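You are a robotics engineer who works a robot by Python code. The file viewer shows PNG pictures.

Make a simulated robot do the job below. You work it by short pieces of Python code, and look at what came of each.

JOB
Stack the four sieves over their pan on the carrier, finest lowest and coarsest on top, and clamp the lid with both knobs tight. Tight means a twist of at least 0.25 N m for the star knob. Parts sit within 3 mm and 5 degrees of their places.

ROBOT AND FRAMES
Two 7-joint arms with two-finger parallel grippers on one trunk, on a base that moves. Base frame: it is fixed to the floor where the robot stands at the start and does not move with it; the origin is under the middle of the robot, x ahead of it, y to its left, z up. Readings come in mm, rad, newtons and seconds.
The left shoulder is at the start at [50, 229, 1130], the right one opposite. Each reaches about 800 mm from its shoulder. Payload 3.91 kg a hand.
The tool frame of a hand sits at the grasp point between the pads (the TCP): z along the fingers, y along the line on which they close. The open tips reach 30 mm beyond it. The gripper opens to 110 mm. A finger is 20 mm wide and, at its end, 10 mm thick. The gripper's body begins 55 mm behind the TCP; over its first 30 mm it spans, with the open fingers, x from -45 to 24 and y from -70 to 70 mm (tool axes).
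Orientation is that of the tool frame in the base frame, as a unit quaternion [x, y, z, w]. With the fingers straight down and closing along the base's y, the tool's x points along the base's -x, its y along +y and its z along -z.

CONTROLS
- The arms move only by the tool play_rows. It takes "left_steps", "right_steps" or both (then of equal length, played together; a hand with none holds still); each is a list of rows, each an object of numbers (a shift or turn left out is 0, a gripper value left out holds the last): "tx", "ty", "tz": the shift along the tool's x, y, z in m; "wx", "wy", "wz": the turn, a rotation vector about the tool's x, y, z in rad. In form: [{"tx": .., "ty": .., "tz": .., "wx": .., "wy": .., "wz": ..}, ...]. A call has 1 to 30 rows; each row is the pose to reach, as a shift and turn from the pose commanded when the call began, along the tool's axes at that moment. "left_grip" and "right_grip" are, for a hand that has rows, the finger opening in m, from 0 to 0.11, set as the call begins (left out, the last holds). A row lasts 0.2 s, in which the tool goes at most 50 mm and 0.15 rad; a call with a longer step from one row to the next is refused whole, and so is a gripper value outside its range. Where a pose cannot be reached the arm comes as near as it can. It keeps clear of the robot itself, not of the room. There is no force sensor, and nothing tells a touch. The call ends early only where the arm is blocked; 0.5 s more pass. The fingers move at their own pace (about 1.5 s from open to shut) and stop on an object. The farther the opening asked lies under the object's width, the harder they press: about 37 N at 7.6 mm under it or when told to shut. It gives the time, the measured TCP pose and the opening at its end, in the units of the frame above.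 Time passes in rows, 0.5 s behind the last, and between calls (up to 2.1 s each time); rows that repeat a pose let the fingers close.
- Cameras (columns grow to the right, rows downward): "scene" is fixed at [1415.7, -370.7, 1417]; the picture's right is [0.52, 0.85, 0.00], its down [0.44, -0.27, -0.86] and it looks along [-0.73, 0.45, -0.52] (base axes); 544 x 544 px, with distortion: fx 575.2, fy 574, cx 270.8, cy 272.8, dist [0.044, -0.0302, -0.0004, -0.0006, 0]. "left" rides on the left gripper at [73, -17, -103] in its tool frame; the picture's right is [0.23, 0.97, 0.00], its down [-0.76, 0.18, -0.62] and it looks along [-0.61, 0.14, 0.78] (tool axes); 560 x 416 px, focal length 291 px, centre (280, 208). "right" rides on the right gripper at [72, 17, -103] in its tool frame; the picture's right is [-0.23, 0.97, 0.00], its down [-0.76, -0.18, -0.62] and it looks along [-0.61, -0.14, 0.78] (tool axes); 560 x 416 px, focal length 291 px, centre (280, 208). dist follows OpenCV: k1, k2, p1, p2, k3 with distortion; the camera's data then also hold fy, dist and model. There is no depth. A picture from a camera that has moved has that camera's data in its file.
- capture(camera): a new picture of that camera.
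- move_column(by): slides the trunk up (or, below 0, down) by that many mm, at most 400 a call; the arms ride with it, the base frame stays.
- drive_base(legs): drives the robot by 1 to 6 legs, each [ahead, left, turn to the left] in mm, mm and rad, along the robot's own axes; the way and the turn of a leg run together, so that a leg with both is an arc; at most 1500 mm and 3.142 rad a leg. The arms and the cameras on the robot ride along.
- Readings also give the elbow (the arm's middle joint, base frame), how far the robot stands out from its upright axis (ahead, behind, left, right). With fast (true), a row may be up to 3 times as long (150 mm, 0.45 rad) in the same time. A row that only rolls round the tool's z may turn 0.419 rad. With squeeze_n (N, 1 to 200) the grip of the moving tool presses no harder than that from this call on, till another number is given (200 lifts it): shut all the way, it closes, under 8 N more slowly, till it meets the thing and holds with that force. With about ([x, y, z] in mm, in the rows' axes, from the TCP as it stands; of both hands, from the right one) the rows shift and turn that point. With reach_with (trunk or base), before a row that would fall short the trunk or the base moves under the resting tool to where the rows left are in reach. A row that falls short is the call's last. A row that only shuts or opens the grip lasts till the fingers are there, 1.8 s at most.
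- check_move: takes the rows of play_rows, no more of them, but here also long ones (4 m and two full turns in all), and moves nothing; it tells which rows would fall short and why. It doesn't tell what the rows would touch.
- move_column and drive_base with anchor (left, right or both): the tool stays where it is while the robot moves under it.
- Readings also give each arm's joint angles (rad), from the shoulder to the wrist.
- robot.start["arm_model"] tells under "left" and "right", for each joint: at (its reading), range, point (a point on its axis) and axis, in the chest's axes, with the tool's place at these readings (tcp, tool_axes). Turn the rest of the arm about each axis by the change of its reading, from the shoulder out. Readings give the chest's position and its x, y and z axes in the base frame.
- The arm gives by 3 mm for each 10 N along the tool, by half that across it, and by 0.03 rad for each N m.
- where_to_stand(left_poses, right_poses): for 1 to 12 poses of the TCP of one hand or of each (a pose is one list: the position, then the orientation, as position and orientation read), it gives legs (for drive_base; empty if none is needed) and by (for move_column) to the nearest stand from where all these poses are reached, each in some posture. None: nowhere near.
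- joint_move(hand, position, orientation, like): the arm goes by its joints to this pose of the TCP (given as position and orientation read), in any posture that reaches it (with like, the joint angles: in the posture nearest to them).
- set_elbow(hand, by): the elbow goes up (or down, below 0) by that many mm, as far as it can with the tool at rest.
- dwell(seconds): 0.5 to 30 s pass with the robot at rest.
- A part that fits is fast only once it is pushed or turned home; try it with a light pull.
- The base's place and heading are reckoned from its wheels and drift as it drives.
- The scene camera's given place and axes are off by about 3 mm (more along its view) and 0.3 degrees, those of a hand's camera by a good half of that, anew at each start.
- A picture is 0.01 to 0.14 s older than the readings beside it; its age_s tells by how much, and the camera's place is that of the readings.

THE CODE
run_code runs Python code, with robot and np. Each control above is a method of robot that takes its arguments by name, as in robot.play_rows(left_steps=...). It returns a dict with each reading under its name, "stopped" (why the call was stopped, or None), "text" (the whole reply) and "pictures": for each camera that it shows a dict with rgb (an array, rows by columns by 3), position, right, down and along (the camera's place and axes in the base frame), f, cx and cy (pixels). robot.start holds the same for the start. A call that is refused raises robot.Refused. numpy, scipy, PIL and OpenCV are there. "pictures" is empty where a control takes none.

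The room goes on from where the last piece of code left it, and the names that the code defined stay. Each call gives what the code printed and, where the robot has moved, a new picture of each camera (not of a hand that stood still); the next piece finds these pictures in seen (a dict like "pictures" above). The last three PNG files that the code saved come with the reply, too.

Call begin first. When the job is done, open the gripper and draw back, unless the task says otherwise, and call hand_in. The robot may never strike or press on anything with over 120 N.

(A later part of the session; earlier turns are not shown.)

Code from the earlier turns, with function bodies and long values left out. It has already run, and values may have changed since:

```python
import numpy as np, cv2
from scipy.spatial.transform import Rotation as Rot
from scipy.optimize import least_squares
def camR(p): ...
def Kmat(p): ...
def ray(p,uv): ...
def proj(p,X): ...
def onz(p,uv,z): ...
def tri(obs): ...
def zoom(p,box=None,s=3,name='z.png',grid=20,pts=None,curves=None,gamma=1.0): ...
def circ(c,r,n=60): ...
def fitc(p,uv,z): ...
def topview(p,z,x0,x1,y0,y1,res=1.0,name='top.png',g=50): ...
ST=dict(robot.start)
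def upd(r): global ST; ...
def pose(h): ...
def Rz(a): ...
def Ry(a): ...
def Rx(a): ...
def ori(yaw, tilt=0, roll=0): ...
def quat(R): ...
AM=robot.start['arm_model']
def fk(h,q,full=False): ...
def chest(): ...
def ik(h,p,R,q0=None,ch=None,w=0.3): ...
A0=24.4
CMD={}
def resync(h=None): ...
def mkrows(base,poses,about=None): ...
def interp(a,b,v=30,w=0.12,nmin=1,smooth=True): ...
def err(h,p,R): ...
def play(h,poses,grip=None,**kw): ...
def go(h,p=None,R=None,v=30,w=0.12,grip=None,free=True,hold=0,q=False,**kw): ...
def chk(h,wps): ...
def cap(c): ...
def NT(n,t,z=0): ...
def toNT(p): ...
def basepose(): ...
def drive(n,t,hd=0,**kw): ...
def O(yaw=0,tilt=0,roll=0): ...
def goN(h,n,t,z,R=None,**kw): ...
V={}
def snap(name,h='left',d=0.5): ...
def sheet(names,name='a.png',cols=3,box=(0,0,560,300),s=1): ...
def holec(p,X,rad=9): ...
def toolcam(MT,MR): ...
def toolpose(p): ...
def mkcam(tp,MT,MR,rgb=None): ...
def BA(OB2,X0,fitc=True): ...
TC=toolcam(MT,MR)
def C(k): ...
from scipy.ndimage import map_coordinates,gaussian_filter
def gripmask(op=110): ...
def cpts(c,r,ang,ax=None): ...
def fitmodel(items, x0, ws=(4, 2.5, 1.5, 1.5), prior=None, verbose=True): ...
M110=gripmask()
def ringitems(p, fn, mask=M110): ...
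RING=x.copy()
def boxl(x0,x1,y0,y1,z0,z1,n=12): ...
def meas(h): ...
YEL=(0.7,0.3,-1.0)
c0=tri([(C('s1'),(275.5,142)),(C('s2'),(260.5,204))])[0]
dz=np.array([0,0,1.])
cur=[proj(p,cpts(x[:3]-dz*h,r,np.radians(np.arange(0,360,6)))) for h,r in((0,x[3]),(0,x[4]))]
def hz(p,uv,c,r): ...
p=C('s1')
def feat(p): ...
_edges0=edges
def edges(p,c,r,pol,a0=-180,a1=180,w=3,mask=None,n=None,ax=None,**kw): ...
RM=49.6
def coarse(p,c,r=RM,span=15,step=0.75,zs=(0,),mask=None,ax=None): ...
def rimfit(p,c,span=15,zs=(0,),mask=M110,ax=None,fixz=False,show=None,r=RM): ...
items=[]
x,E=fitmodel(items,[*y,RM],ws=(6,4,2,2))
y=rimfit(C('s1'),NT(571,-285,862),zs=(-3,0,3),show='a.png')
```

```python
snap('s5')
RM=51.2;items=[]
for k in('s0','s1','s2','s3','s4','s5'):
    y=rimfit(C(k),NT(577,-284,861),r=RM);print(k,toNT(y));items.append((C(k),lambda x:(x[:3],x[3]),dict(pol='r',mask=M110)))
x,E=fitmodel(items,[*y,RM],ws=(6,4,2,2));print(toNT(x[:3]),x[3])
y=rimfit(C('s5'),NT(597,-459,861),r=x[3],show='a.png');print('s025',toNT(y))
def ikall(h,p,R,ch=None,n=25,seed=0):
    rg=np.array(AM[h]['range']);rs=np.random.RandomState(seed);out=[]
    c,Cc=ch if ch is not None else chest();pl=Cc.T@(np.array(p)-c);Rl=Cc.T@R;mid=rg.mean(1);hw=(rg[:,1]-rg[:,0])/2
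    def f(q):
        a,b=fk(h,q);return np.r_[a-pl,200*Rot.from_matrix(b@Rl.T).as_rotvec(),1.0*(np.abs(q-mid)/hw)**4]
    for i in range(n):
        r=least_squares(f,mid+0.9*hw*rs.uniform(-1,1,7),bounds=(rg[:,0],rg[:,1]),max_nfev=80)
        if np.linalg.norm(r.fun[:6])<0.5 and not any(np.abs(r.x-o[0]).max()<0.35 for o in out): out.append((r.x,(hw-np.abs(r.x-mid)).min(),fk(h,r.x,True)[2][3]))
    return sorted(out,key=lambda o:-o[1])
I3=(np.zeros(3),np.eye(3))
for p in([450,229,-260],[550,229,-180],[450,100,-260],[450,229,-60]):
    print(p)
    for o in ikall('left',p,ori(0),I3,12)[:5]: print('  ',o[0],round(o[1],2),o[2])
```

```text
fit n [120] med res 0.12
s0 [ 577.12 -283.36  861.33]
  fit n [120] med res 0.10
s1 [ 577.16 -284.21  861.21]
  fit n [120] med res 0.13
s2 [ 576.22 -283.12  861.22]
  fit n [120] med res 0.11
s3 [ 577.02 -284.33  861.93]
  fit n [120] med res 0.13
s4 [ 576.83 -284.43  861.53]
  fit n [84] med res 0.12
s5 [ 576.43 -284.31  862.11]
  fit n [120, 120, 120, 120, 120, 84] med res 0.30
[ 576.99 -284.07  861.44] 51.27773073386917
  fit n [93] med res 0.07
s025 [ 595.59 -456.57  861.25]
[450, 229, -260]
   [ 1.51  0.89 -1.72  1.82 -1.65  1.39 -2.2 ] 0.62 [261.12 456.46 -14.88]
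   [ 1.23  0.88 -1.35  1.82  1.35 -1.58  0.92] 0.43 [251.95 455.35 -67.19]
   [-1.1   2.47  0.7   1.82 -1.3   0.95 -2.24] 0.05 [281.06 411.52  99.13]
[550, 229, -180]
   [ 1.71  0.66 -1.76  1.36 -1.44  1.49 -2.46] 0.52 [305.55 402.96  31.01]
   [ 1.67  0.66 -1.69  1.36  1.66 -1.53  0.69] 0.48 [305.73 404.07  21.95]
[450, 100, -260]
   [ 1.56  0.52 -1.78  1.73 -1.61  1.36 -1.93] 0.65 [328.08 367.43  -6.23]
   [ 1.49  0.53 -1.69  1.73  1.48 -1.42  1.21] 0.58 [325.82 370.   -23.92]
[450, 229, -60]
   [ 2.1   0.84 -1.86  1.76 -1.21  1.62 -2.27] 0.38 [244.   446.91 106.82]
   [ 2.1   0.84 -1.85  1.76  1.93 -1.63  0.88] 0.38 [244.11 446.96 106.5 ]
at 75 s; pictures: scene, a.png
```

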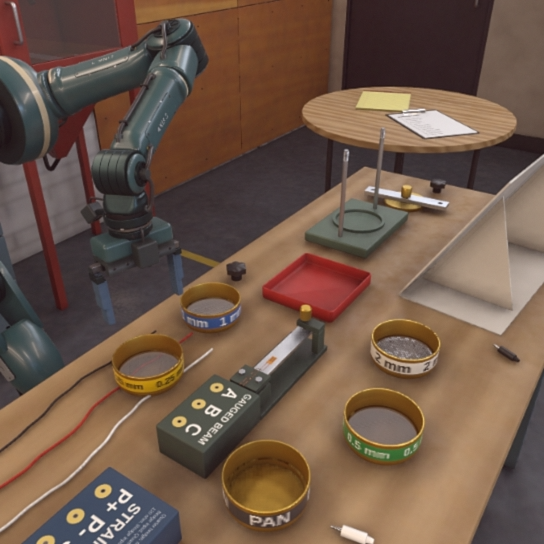

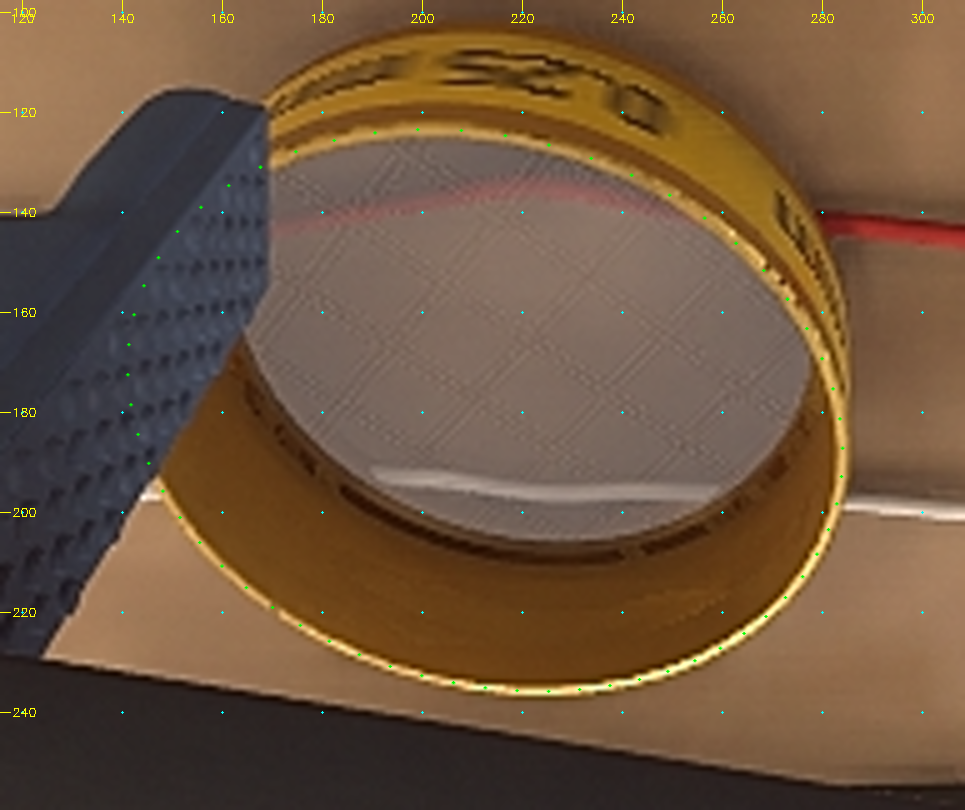

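```python
RM=51.25
p=C('s2');c=rimfit(p,NT(577,-284,861),r=RM)
print('label top/bot, body bottom',[hz(p,uv,c,52.2) for uv in((250,169),(250,137.5),(250,131.3))],'skirt',[hz(p,(255,124.3),c,r) for r in(47,48,49,50)])
cur=[proj(p,cpts(c-dz*h,r,np.radians(np.arange(0,360,4)))) for h,r in((30,52.2),(37,48.8))]
zoom(p,(180,110,345,235),9,'a.png',grid=10,curves=cur,gamma=0.6);
goN('left',540,-300,1000,O(0,0));goN('left',470,-250,1150,O(0,0))
pt=NT(520,-270,1150)
for o in ikall('left',pt,O(0,10),None,12)[:5]: print('  ',o[0],round(o[1],2),o[2])
```

```text
fit n [120] med res 0.13
label top/bot, body bottom [np.float64(-5.64031628168776), np.float64(-26.950057573173382), np.float64(-31.378425454153756)] skirt [np.float64(-40.20795539968894), np.float64(-39.50522799641291), np.float64(-38.80402621586529), np.float64(-38.104249493674956)]
left NT [ 538.58 -302.4  1000.8 ] err [-1.42 -2.4   0.8 ] [ 0.07 -0.34 -0.16] open 110.1 q [-0.9   2.28  0.95  1.97  1.92 -1.34  0.93]
left NT [ 470.43 -249.3  1151.  ] err [0.43 0.7  1.  ] [-0.02  0.11  0.31] open 110.1 q [-0.53  2.09  1.05  1.98  2.17 -1.77  0.86]
   [-0.45  2.22  0.89  1.94  2.1  -1.51  0.81] 0.34 [149.18 465.75 175.05]
   [ 2.34  1.02 -1.8   1.94  1.96 -1.72  0.91] 0.29 [182.62 482.24 121.71]
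   [ 2.34  1.02 -1.8   1.94 -1.18  1.72 -2.23] 0.29 [182.7  482.27 121.55]
at 78 s; pictures: scene, left, a.png
```

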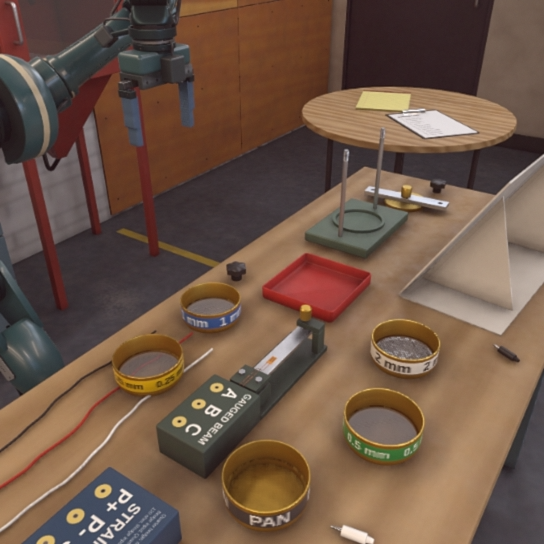

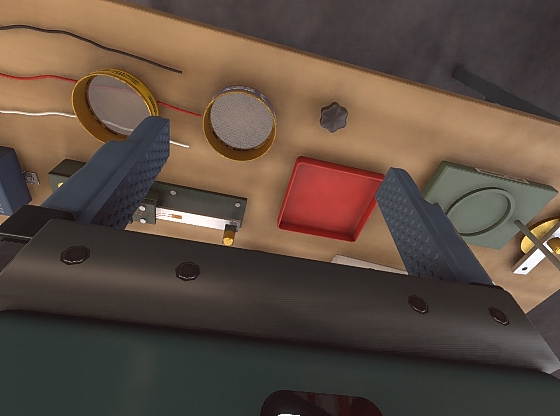

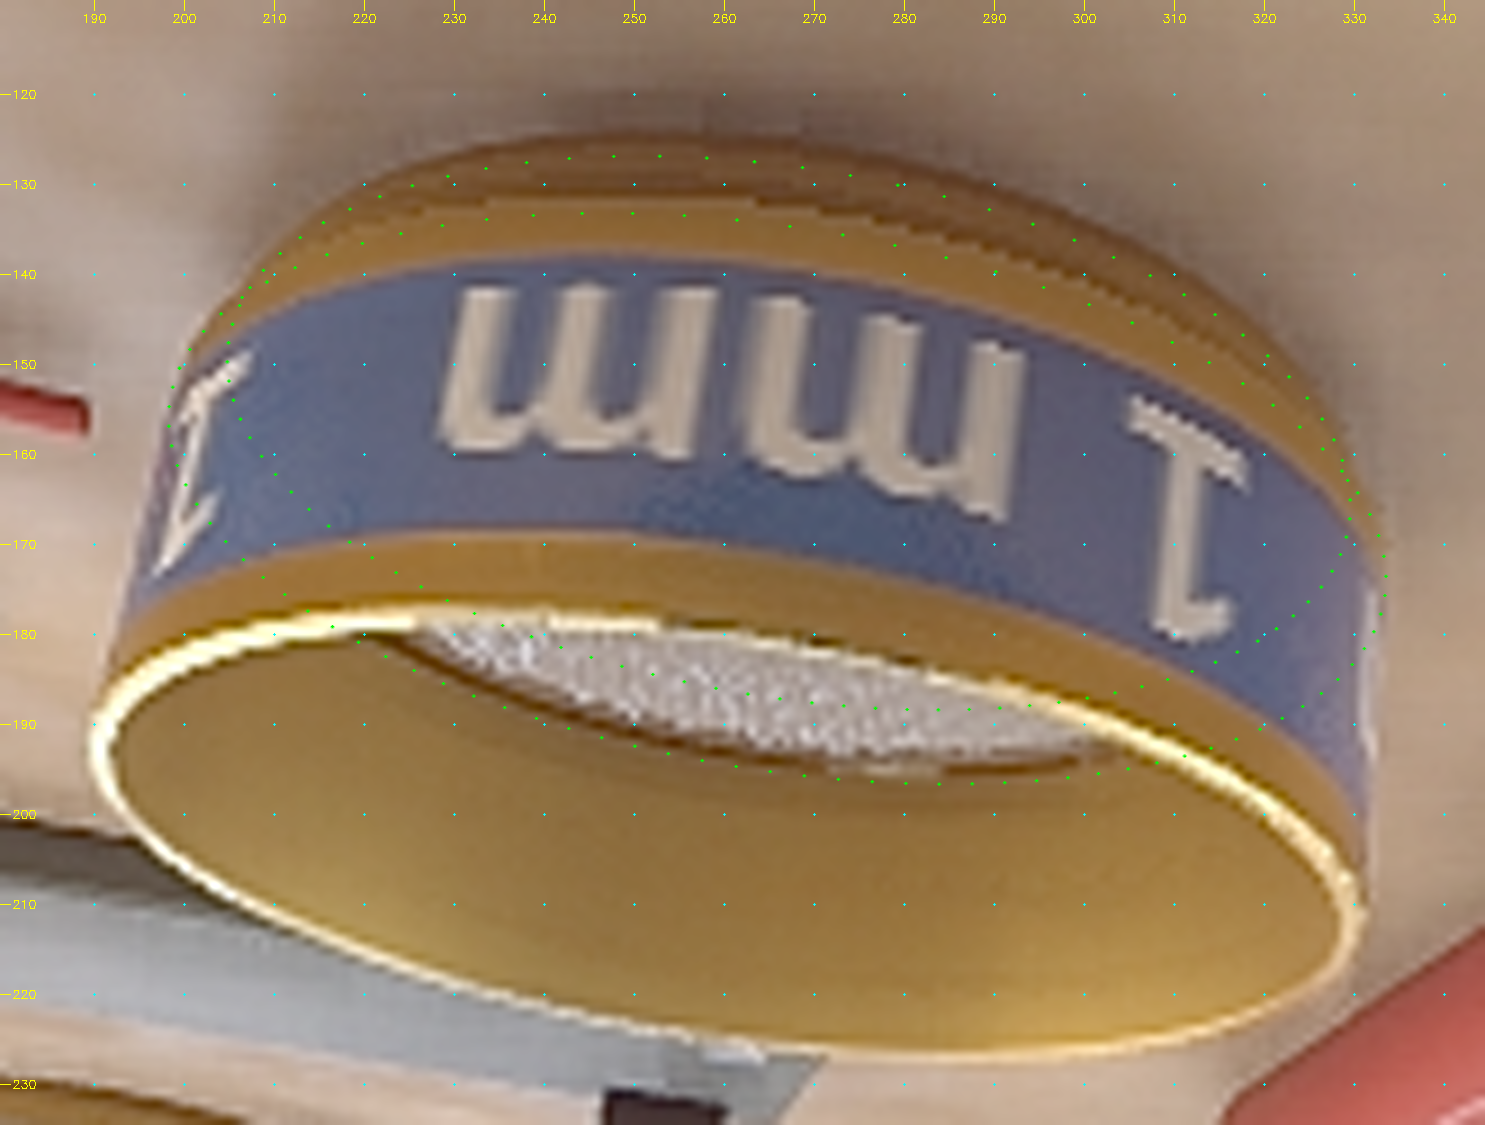

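```python
q0=np.array(ST['left_joint angles']);pt=NT(480,-200,1150)
for o in ikall('left',pt,O(0,0),None,12)[:5]: print('  ',o[0],round(o[1],2),o[2])
q1,e=ik('left',pt,O(0,0),[2.3,1.2,-1.8,1.94,1.96,-1.72,0.91]);print(q1,e)
c,Cc=chest()
for s in np.linspace(0,1,9):
    a,b,pts=fk('left',q0+(q1-q0)*s,True);print(toNT(c+Cc@a),toNT(c+Cc@pts[3]),b[:,2])
```

```text
[-0.19  2.17  0.55  1.91  2.23 -1.64  0.58] 0.37 [100.41 479.66 176.52]
   [ 2.44  1.18 -1.9   1.91 -1.1   1.91 -2.39] 0.09 [143.17 508.   100.04]
   [ 2.84 -0.4   2.41  1.91  0.52  1.3   2.31] 0.0 [151.29 120.04 272.76]
[ 2.35  1.19 -1.79  1.91  2.02 -1.95  0.77] 0.0005094578644456717
[ 470.12 -249.18 1150.77] [ 265.02  -40.72 1271.24] [-0. -0. -1.]
[ 454.21 -187.01 1160.06] [ 208.57  -21.9  1260.52] [ 0.04 -0.02 -1.  ]
[ 436.73 -144.42 1152.92] [ 170.76   -7.   1228.7 ] [ 0.07 -0.11 -0.99]
[ 429.26 -126.23 1134.76] [ 158.28    3.15 1188.41] [ 0.08 -0.21 -0.97]
[ 435.37 -131.01 1116.81] [ 170.69    8.02 1153.81] [ 0.07 -0.3  -0.95]
[ 450.24 -151.71 1108.28] [ 200.64    7.54 1136.81] [ 0.03 -0.34 -0.94]
[ 465.92 -177.59 1112.08] [ 235.84    2.04 1143.95] [-0.   -0.3  -0.95]
[ 476.74 -196.92 1126.54] [ 262.54   -7.79 1174.76] [-0.02 -0.18 -0.98]
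[ 479.99 -200.   1149.99] [ 268.97  -21.06 1222.12] [-0. -0. -1.]
at 78 s; pictures: none, as the robot has not moved
```

```python
r=upd(robot.joint_move(hand='left',position=pt.tolist(),orientation=quat(O(0,0)),like=q1.tolist()));resync();print(r['text'])
def chestat(n,t,hd,z=1130): return NT(n,t,z),Rz(A0+hd)
for nm,tg,st in[('pan',(868,-540),(230,-620,-25)),('pan',(868,-540),(250,-700,-10)),('s05',(943,-373),(240,-480,-30)),('s05',(943,-373),(250,-450,-40)),('s2',(901,-200),(240,-320,-30))]:
    for zc in(1130,1080):
        print(nm,st,zc,[ (lambda r:(round(r[0][3],2),round(r[1],1)))(ik('left',NT(*tg,z),O(0,0),[1.6,0.6,-1.7,1.3,1.6,-1.5,0.7],chestat(*st,zc))) for z in(865,930)])
```

```text
t: 84.3
left_position: [519.8, 17.0, 1150.1]
left_orientation: [-0.212, 0.977, -0.001, 0.0]
left_opening: 110.1
left_joint angles: [2.34, 1.189, -1.778, 1.904, 2.021, -1.951, 0.768]
left_elbow: [253.4, 91.1, 1222.8]
right_position: [731.3, -577.2, 1221.9]
right_orientation: [-0.215, 0.977, 0.0, 0.0]
right_opening: 110.2
right_joint angles: [2.719, 1.093, -1.944, 1.92, -0.846, 2.009, -2.251]
right_elbow: [653.3, -835.4, 1270.2]
trunk travel left (down, up): [-350.0, 153.0]
robot x, y, heading: [334.1, -433.3, 0.437]
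stands out: [407.0, 295.0, 575.0, 564.0]
chest position: [332.3, -432.4, 1130.2]
chest axes: [[0.9077, 0.4196, -0.0001], [-0.4196, 0.9077, -0.0001], [0.0, 0.0001, 1.0]]
pan (230, -620, -25) 1130 [(np.float64(1.28), np.float64(0.0)), (np.float64(1.32), np.float64(0.0))]
pan (230, -620, -25) 1080 [(np.float64(1.31), np.float64(0.0)), (np.float64(1.31), np.float64(0.0))]
pan (250, -700, -10) 1130 [(np.float64(1.13), np.float64(0.0)), (np.float64(1.16), np.float64(0.0))]
pan (250, -700, -10) 1080 [(np.float64(1.16), np.float64(0.0)), (np.float64(1.15), np.float64(0.0))]
s05 (240, -480, -30) 1130 [(np.float64(1.0), np.float64(0.0)), (np.float64(1.04), np.float64(0.0))]
s05 (240, -480, -30) 1080 [(np.float64(1.04), np.float64(0.0)), (np.float64(1.03), np.float64(0.0))]
s05 (250, -450, -40) 1130 [(np.float64(1.26), np.float64(0.0)), (np.float64(1.29), np.float64(0.0))]
s05 (250, -450, -40) 1080 [(np.float64(1.29), np.float64(0.0)), (np.float64(1.28), np.float64(0.0))]
s2 (240, -320, -30) 1130 [(np.float64(1.29), np.float64(0.0)), (np.float64(1.32), np.float64(0.0))]
s2 (240, -320, -30) 1080 [(np.float64(1.32), np.float64(0.0)), (np.float64(1.31), np.float64(0.0))]
at 84 s; pictures: scene, left
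```

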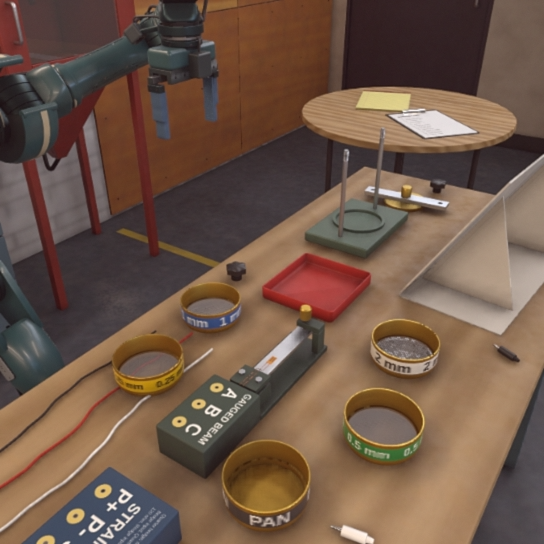

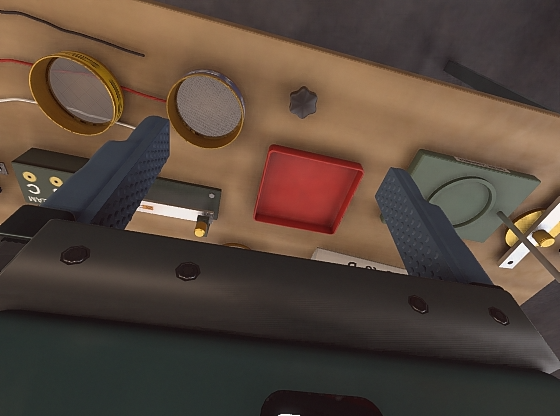

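```python
pr=cap('right');print([toNT(x) for x in onz(pr,[(36,85),(125,208),(0,92)],0)],toNT(onz(pr,(222,83),822)),toNT(onz(pr,(266,29),0)))
zoom(pr,(0,0,560,300),2,'a.png',gamma=0.7,grid=40);
```

```text
[array([  482.25, -1929.48,     0.  ]), array([ 1185.27, -1922.49,     0.  ]), array([  473.03, -2106.31,     0.  ])] [ 465.98 -934.32  822.  ] [ 497.99 -900.43    0.  ]
at 84 s; pictures: a.png
```

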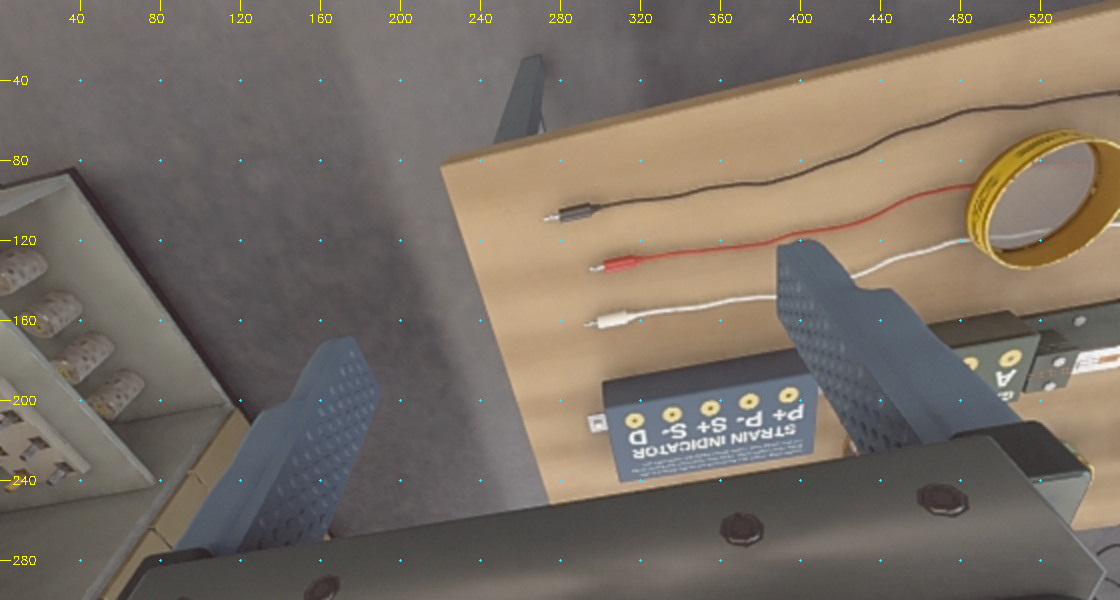

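```python
goN('left',520,-300,1030,O(0,0))
drive(130,-620,-25);drive(215,-620,-25)
goN('left',800,-540,1000,O(0,0));snap('p0')
goN('left',860,-540,930,O(0,0));snap('p1')
for k in('p0','p1'):
    y=rimfit(C(k),NT(868,-540,861.4),span=20,r=RM,show='a.png');print(toNT(y))
```

```text
left NT [ 519.98 -301.54 1029.8 ] err [-0.02 -1.54 -0.2 ] [-0.   -0.    0.09] open 110.1 q [ 2.1   0.96 -1.91  2.02  1.88 -1.54  1.  ]
base (array([ 124.22, -622.3 ]), np.float64(-24.801070456591574)) chest z 1130.2 out [444.0, 295.0, 539.0, 564.0]
base (array([ 216.87, -613.16]), np.float64(-24.571887338539245)) chest z 1132.0 out [444.0, 295.0, 539.0, 564.0]
left NT [ 800.42 -538.78 1000.1 ] err [0.42 1.22 0.1 ] [ 0.22  0.05 -0.16] open 110.1 q [ 2.    0.91 -1.99  1.56  1.83 -1.5   1.02]
left NT [ 860.2  -542.07  930.  ] err [ 0.2  -2.07  0.  ] [-0.16  0.2   0.2 ] open 110.1 q [ 1.8   0.79 -2.    1.26  1.81 -1.37  0.85]
  fit n [120] med res 0.12
[ 863.98 -531.17  861.18]
  fit n [120] med res 0.09
[ 863.77 -532.31  861.55]
at 95 s; pictures: scene, right, left, a.png
```

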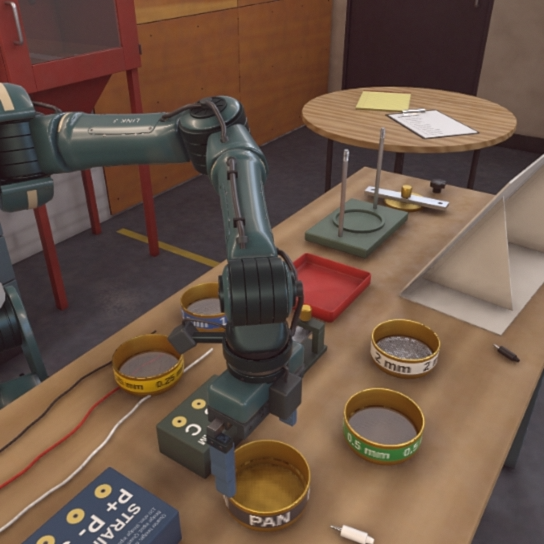

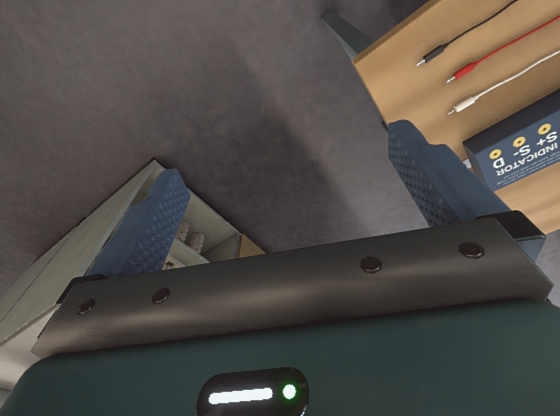

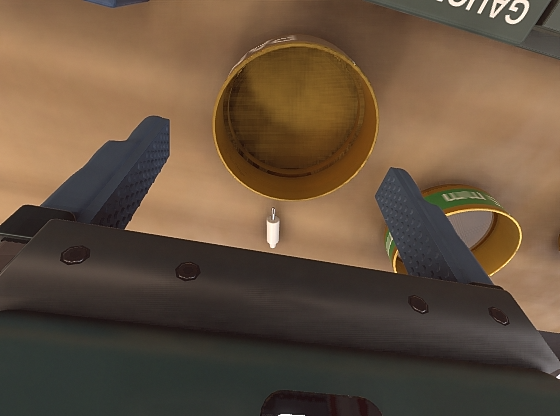

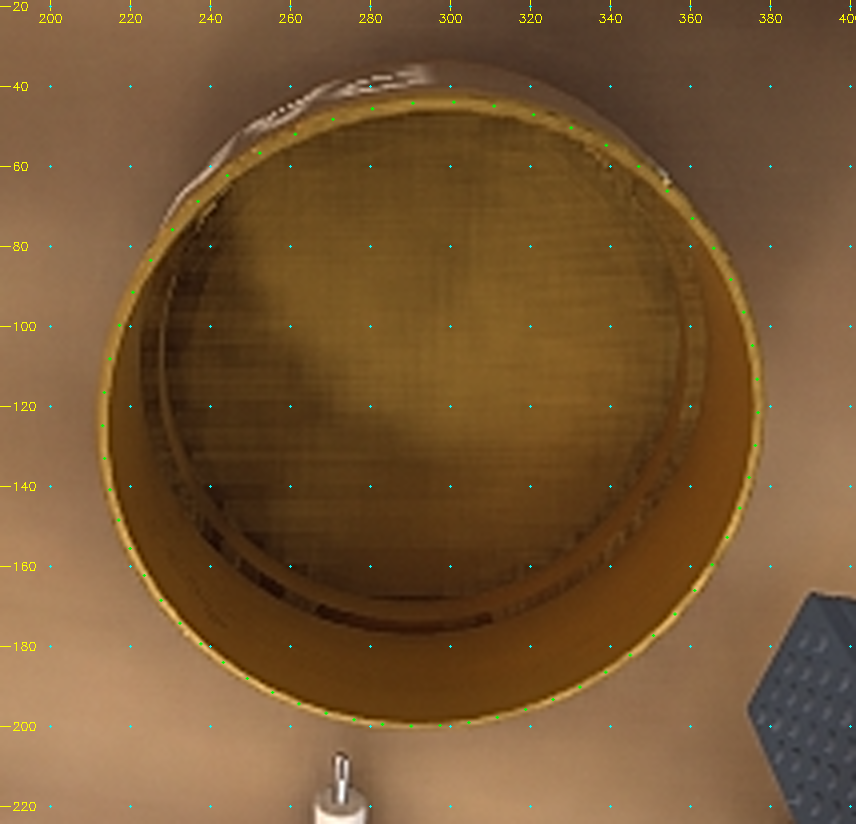

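```python
def intool(p,X): a,R=p['tp'];return R.T@(np.array(X)-a)
def mv(d,h='left',v=8,R=None,**kw):
    # relative move in base axes from the commanded pose
    return go(h,CMD[h][0]+np.array(d,float),R,v=v,free=False,q=True,**kw)
cnt=[0]
def look(d=0.5):
    cnt[0]+=1;k='v%d'%cnt[0];snap(k,d=d);return C(k)
def centre_over(c,zabove,tol=0.35,n=4,mask=M110):
    for i in range(n):
        p=look();y=rimfit(p,c,span=4,r=RM,mask=mask,show='a.png');c=y;d=y+dz*zabove-p['tp'][0]
        print('rim',toNT(y),'in tool',intool(p,y),'move',toNT(d))
        if np.linalg.norm(d[:2])<tol and abs(d[2])<1: break
        mv(d,hold=1)
    return y
y=centre_over(y,42)
```

```text
fit n [118] med res 0.10
rim [ 863.7  -532.32  861.48] in tool [-3.36  9.66 69.42] move [  3.24   9.61 -27.43]
  fit n [120] med res 0.14
rim [ 864.3  -532.12  861.52] in tool [-1.44 -0.26 42.08] move [ 1.38 -0.28 -0.09]
  fit n [117] med res 0.12
rim [ 864.24 -532.46  860.56] in tool [-0.05  0.07 42.05] move [-0.02  0.06 -0.05]
at 98 s; pictures: scene, left, a.png
```

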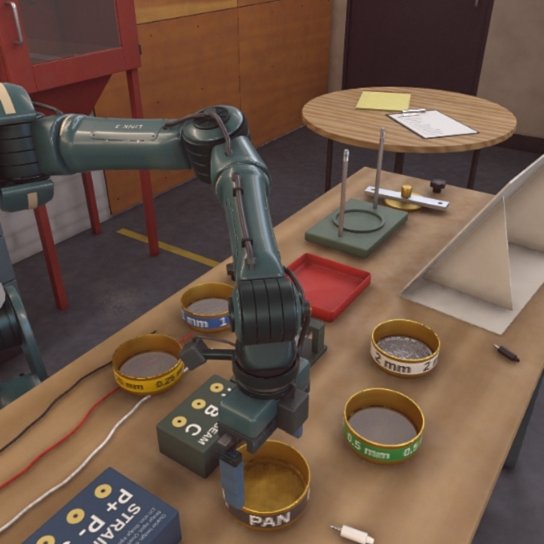

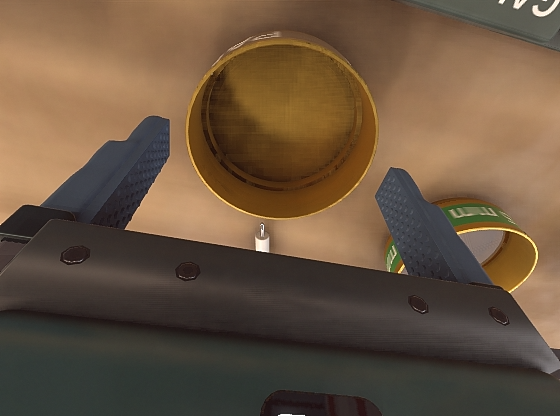

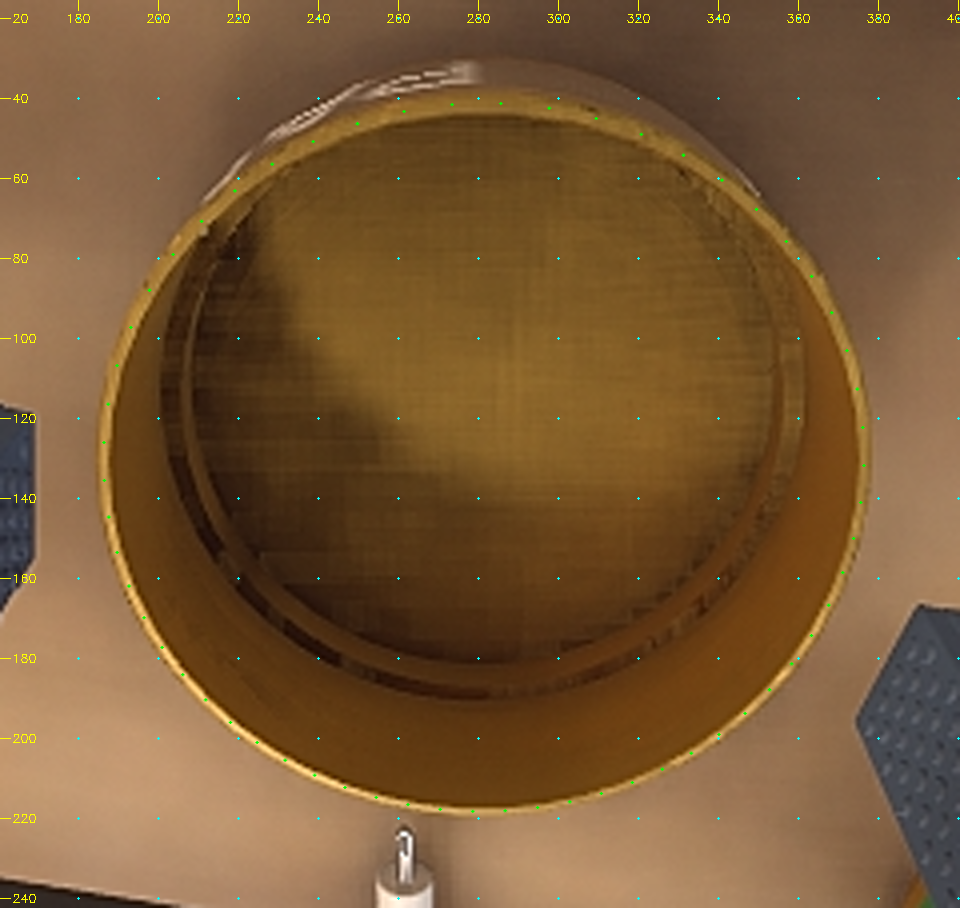

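```python
mv([0,0,-36],v=6,hold=1)
p=look();y=rimfit(p,y,span=3,r=RM,show='a.png');print(toNT(y),intool(p,y),toNT(p['tp'][0]))
```

```text
fit n [72] med res 0.12
[ 863.92 -531.57  861.23] [ 1.24 -0.05  5.96] [ 865.18 -531.52  867.19]
at 101 s; pictures: scene, left, a.png
```

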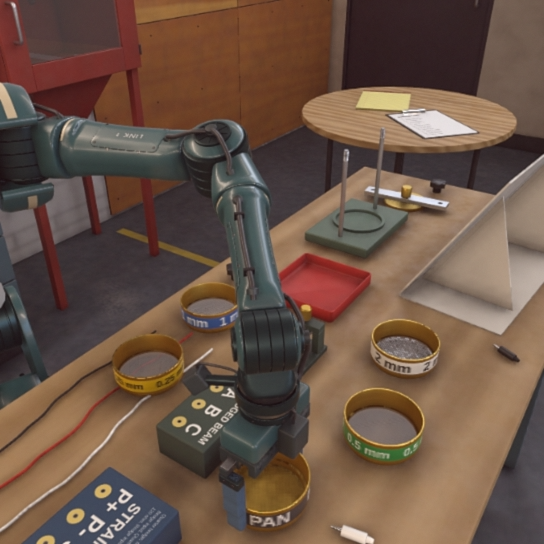

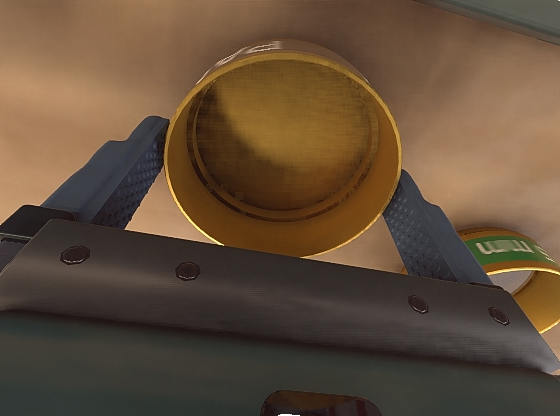

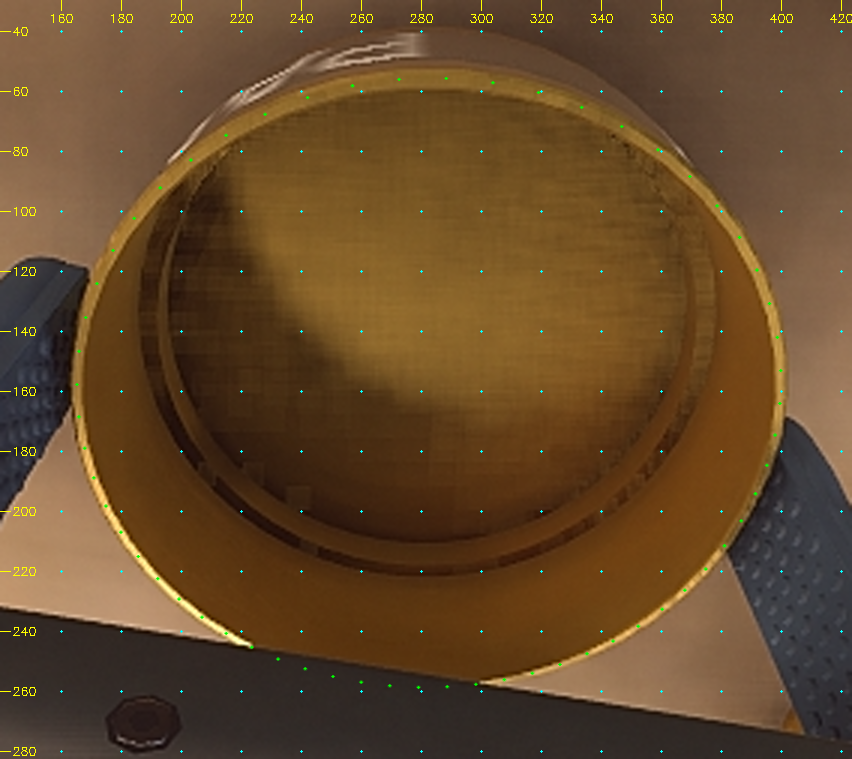

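```python
def grip(op,h='left',n=4,**kw):
    r=play(h,[CMD[h]]*n,grip=op,**kw);print('opening',ST[h+'_opening']);return r
MB=np.ones((416,560),np.uint8);cv2.fillPoly(MB,[np.array([(0,206),(72,206),(72,214),(470,274),(560,284),(560,416),(0,416)],np.int32)],0)
def heldfit(p,c0=(0,0,6),show=None,ax0=(0,0)):
    q=dict(TC);q['rgb']=p['rgb']
    c1,sc=coarse(q,np.array(c0,float),r=RM,span=3,step=0.5,zs=(-2,0,2),mask=MB)
    fn=lambda x:(x[:3],RM,Rot.from_rotvec(np.radians([x[3],x[4],0])).as_matrix())
    x,E=fitmodel([(q,fn,dict(pol='r',mask=MB))],[*c1,*ax0],ws=(3,2,1.5))
    if show: zoom(q,(120,0,440,280),3,show,curves=[proj(q,cpts(x[:3],RM,np.radians(np.arange(0,360,6)),fn(x)[2]))])
    return x
print(heldfit(p))
grip(98,n=5);p=look();print(heldfit(p))
mv([0,0,40],v=8);p=look();print(heldfit(p));
mv([0,0,130],v=25);p=look();HP=heldfit(p,show='a.png');print(HP,ST['left_opening'])
```

```text
fit n [93] med res 0.16
[ 1.24 -0.11  5.98 -0.02 -0.12]
opening 103.7
  fit n [87] med res 0.18
[ 1.26 -0.13  6.05 -0.01 -0.11]
  fit n [84] med res 0.23
[ 1.13 -0.24  6.3  -0.27 -0.38]
  fit n [87] med res 0.34
[ 1.47  0.12  5.85  0.49 -0.07] 103.7
at 108 s; pictures: scene, left, a.png
```

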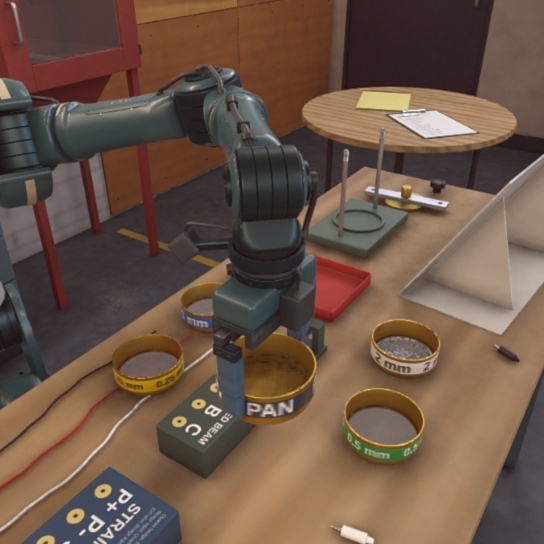

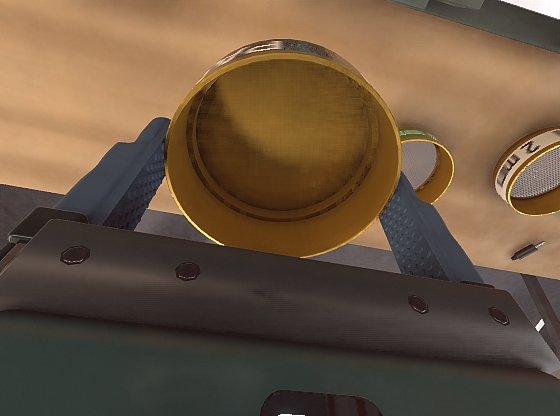

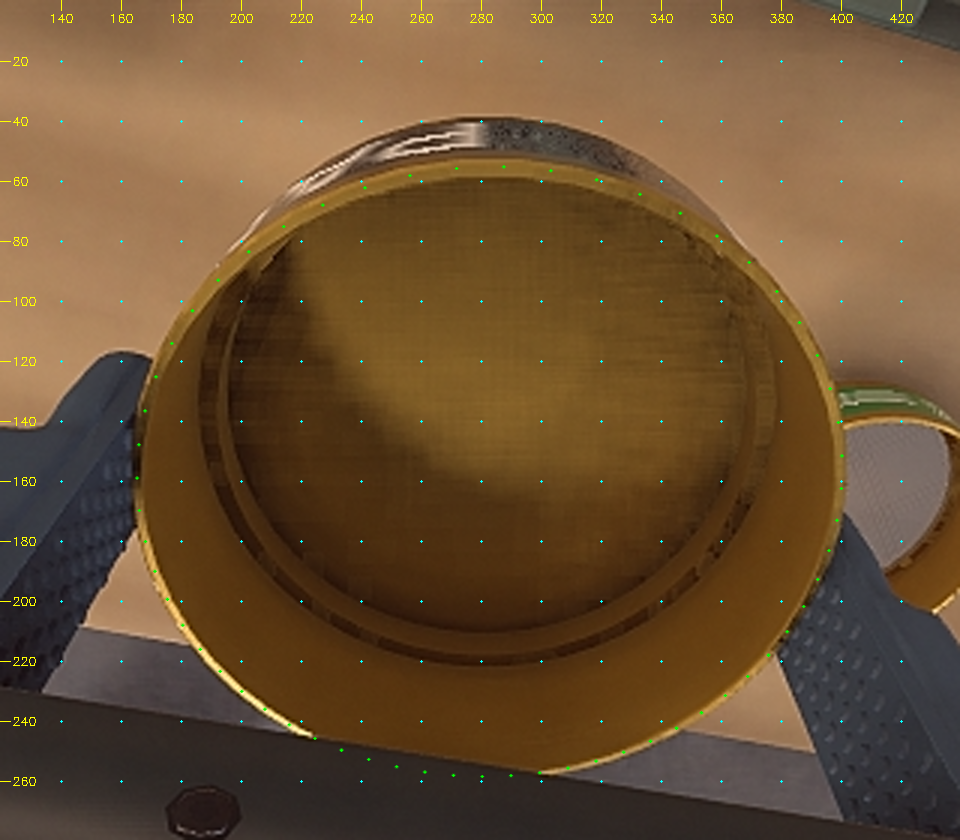

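```python
def goRF(x,y,z,R=None,h='left',**kw):
    bx,by,hd=ST['robot x, y, heading'];p=np.array([bx,by,0])+Rz(np.degrees(hd))@np.array([x,y,z]);return goN(h,*toNT(p),R,**kw)
goRF(420,229,1020,O(-24.6,0))
drive(120,-620,-24.6);drive(120,-620,0);drive(120,-110,0)
print(toNT(pose('left')[0]))
goN('left',550,0,1010,O(0,0));p=look();print(heldfit(p))
zoom(p,None,2,'a.png',curves=[proj(p,circ(RING[:3],57.6))]);
```

```text
left NT [ 693.08 -578.37 1020.2 ] err [-1.44  1.16  0.2 ] [-0.11  0.11 -0.14] open 103.7 q [ 2.02  0.94 -1.87  1.95  1.84 -1.54  0.96]
base (array([ 121.95, -622.7 ]), np.float64(-24.74377467707849)) chest z 1134.6 out [466.0, 295.0, 535.0, 565.0]
base (array([ 119.08, -617.66]), np.float64(-0.10658948645309607)) chest z 1134.7 out [466.0, 295.0, 535.0, 566.0]
base (array([ 123.87, -127.79]), np.float64(-0.6795472815839183)) chest z 1135.1 out [466.0, 295.0, 535.0, 566.0]
[ 543.15   97.64 1020.7 ]
left NT [ 550.01    0.21 1010.5 ] err [0.01 0.21 0.5 ] [ 0.09  0.14 -0.16] open 103.7 q [ 1.96  0.65 -1.84  1.88  1.86 -1.46  1.18]
  fit n [74] med res 0.14
[ 1.54 -0.03  6.01  0.12 -0.64]
at 120 s; pictures: scene, right, left, a.png
```

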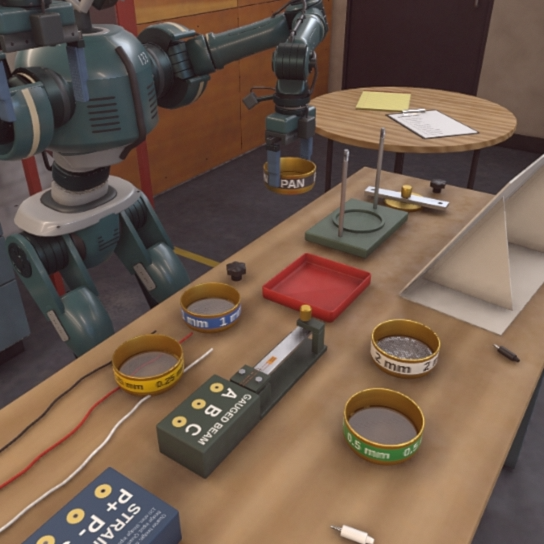

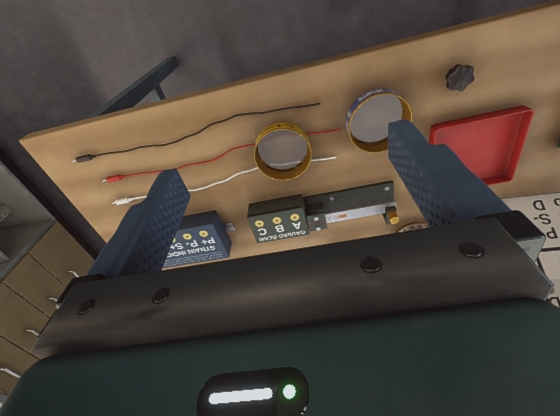

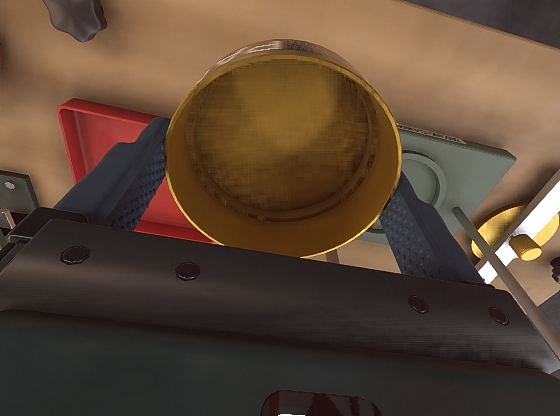

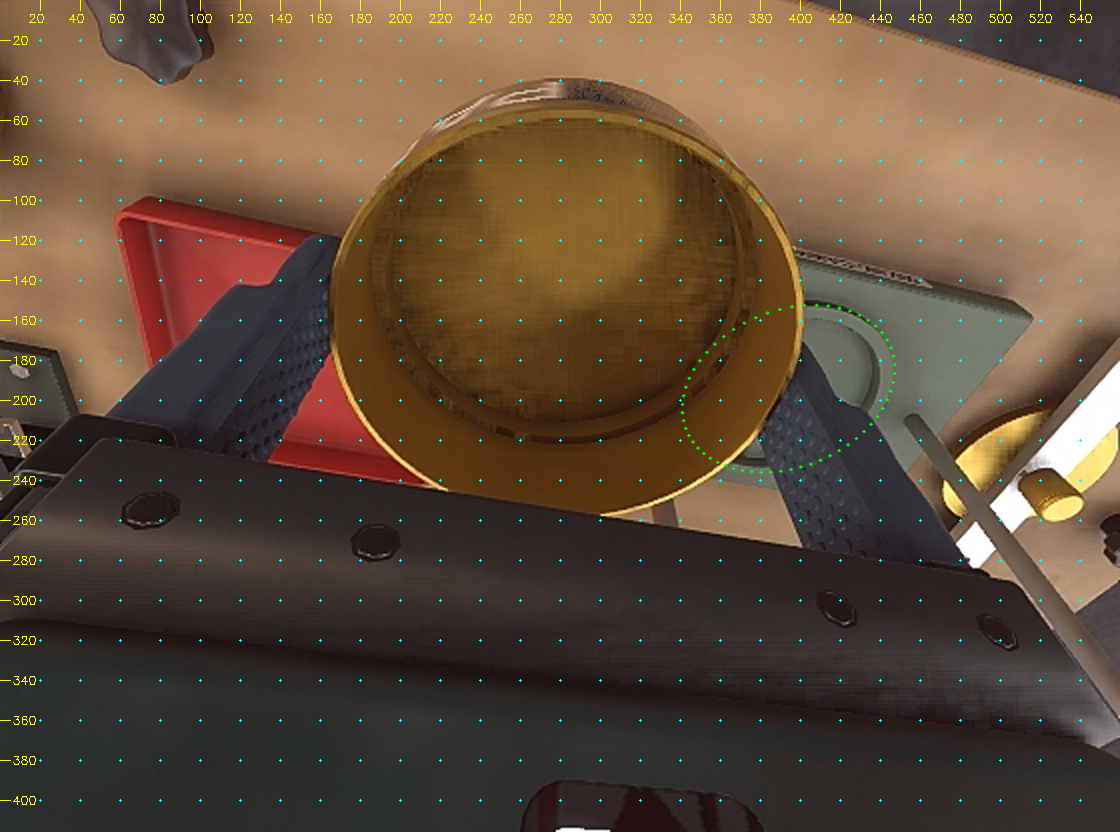

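```python
def heldmask(hp,op=104):
    m=gripmask(op).copy();a=np.radians(np.arange(0,360,5));ax=Rot.from_rotvec(np.radians([hp[3],hp[4],0])).as_matrix()
    P=np.vstack([cpts(hp[:3]+ax[:,2]*h,r,a,ax) for h,r in((0,52.6),(32,52.6),(40,49.5))])
    m2=np.ones_like(m);cv2.fillConvexPoly(m2,np.round(cv2.convexHull(proj(TC,P).astype(np.float32))).astype(np.int32),0)
    return m*cv2.erode(m2,np.ones((5,5)))
HP=np.array([1.3,-0.1,6.0,0,0]);HM=heldmask(HP)
goN('left',550,60,1100,O(0,0));goN('left',660,152,1100,O(0,0));p=look()
def ringfit(p,c,mask,show='a.png',ws=(4,2.5,1.5)):
    x,E=fitmodel(ringitems(p,lambda y:(np.r_[y,853.0],RING[3],RING[4]),mask),c[:2],ws=ws)
    zoom(p,(100,0,460,200),4,show,curves=[e[:,1:3] for e in E]+[proj(p,circ(np.r_[x,853],RING[4]))]);return np.r_[x,853.0]
rg=ringfit(p,RING,HM);print(toNT(rg),intool(p,rg))
```

```text
left NT [ 549.1    59.69 1101.1 ] err [-0.9  -0.31  1.1 ] [-0.11 -0.02  0.31] open 103.7 q [ 2.12  0.79 -1.77  1.81  1.99 -1.67  1.02]
left NT [ 659.74  151.82 1098.9 ] err [-0.26 -0.18 -1.1 ] [ 0.25 -0.06 -0.39] open 103.7 q [ 2.02  0.74 -1.8   1.29  1.86 -1.73  0.55]
  fit n [8, 0] med res 0.05
[639.52 148.81 853.  ] [ 21.98  -4.06 245.32]
at 124 s; pictures: scene, left, a.png
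```

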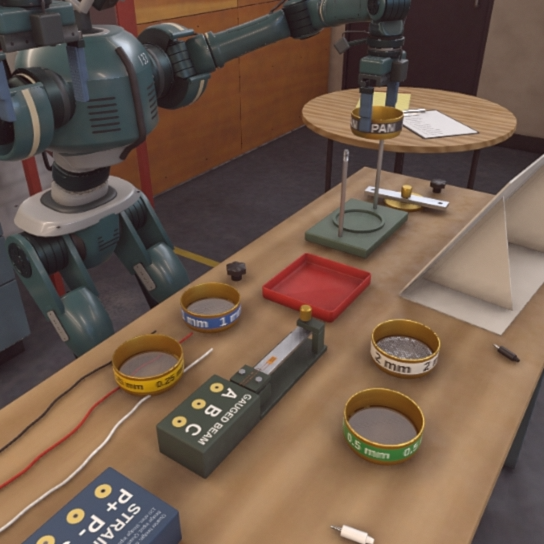

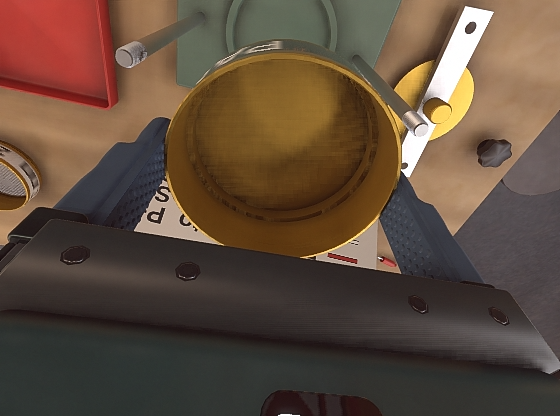

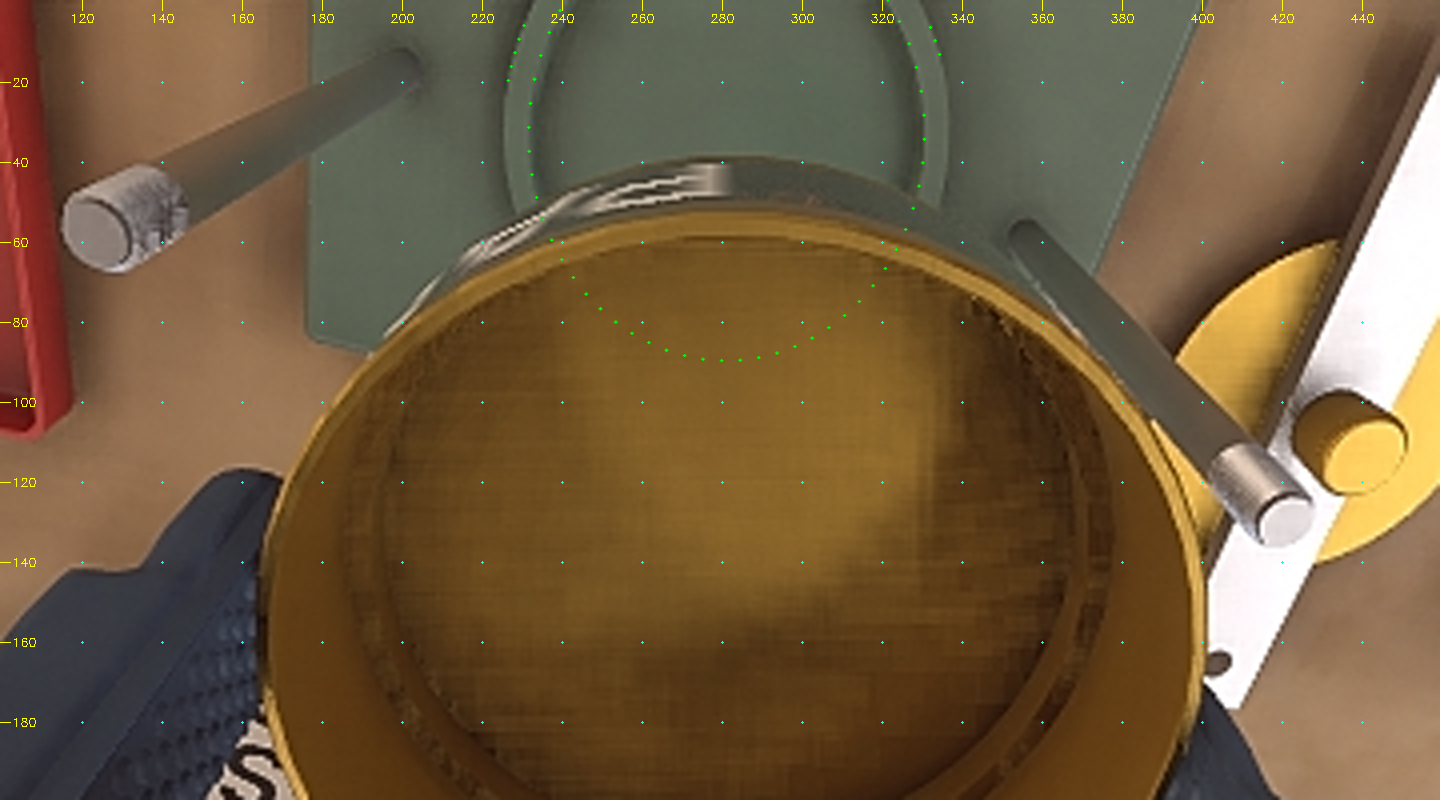

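```python
a,b=onz(p,[(123.7,57.0),(420.5,129.5)],1037.2);print(toNT(a),toNT(b),np.linalg.norm(a-b),toNT((a+b)/2))
cen=(a+b)/2;cen[2]=853
held=p['tp'][0]+p['tp'][1]@HP[:3]
d=cen-held;d[2]=0;print(toNT(d));mv(d,v=10,R=O(0,0))
mv([0,0,-130],v=15,hold=1);p=look()
rg=ringfit(p,cen,HM);print(toNT(rg),intool(p,rg),toNT(p['tp'][0]))
```

```text
[ 639.08   64.53 1037.2 ] [ 640.22  233.24 1037.2 ] 168.71859696948965 [ 639.65  148.89 1037.2 ]
[-19.86  -3.42   0.  ]
  fit n [40, 0] med res 0.11
[640.16 148.96 853.  ] [  0.24  -0.95 114.28] [640.08 149.64 967.29]
at 128 s; pictures: scene, left, a.png
```

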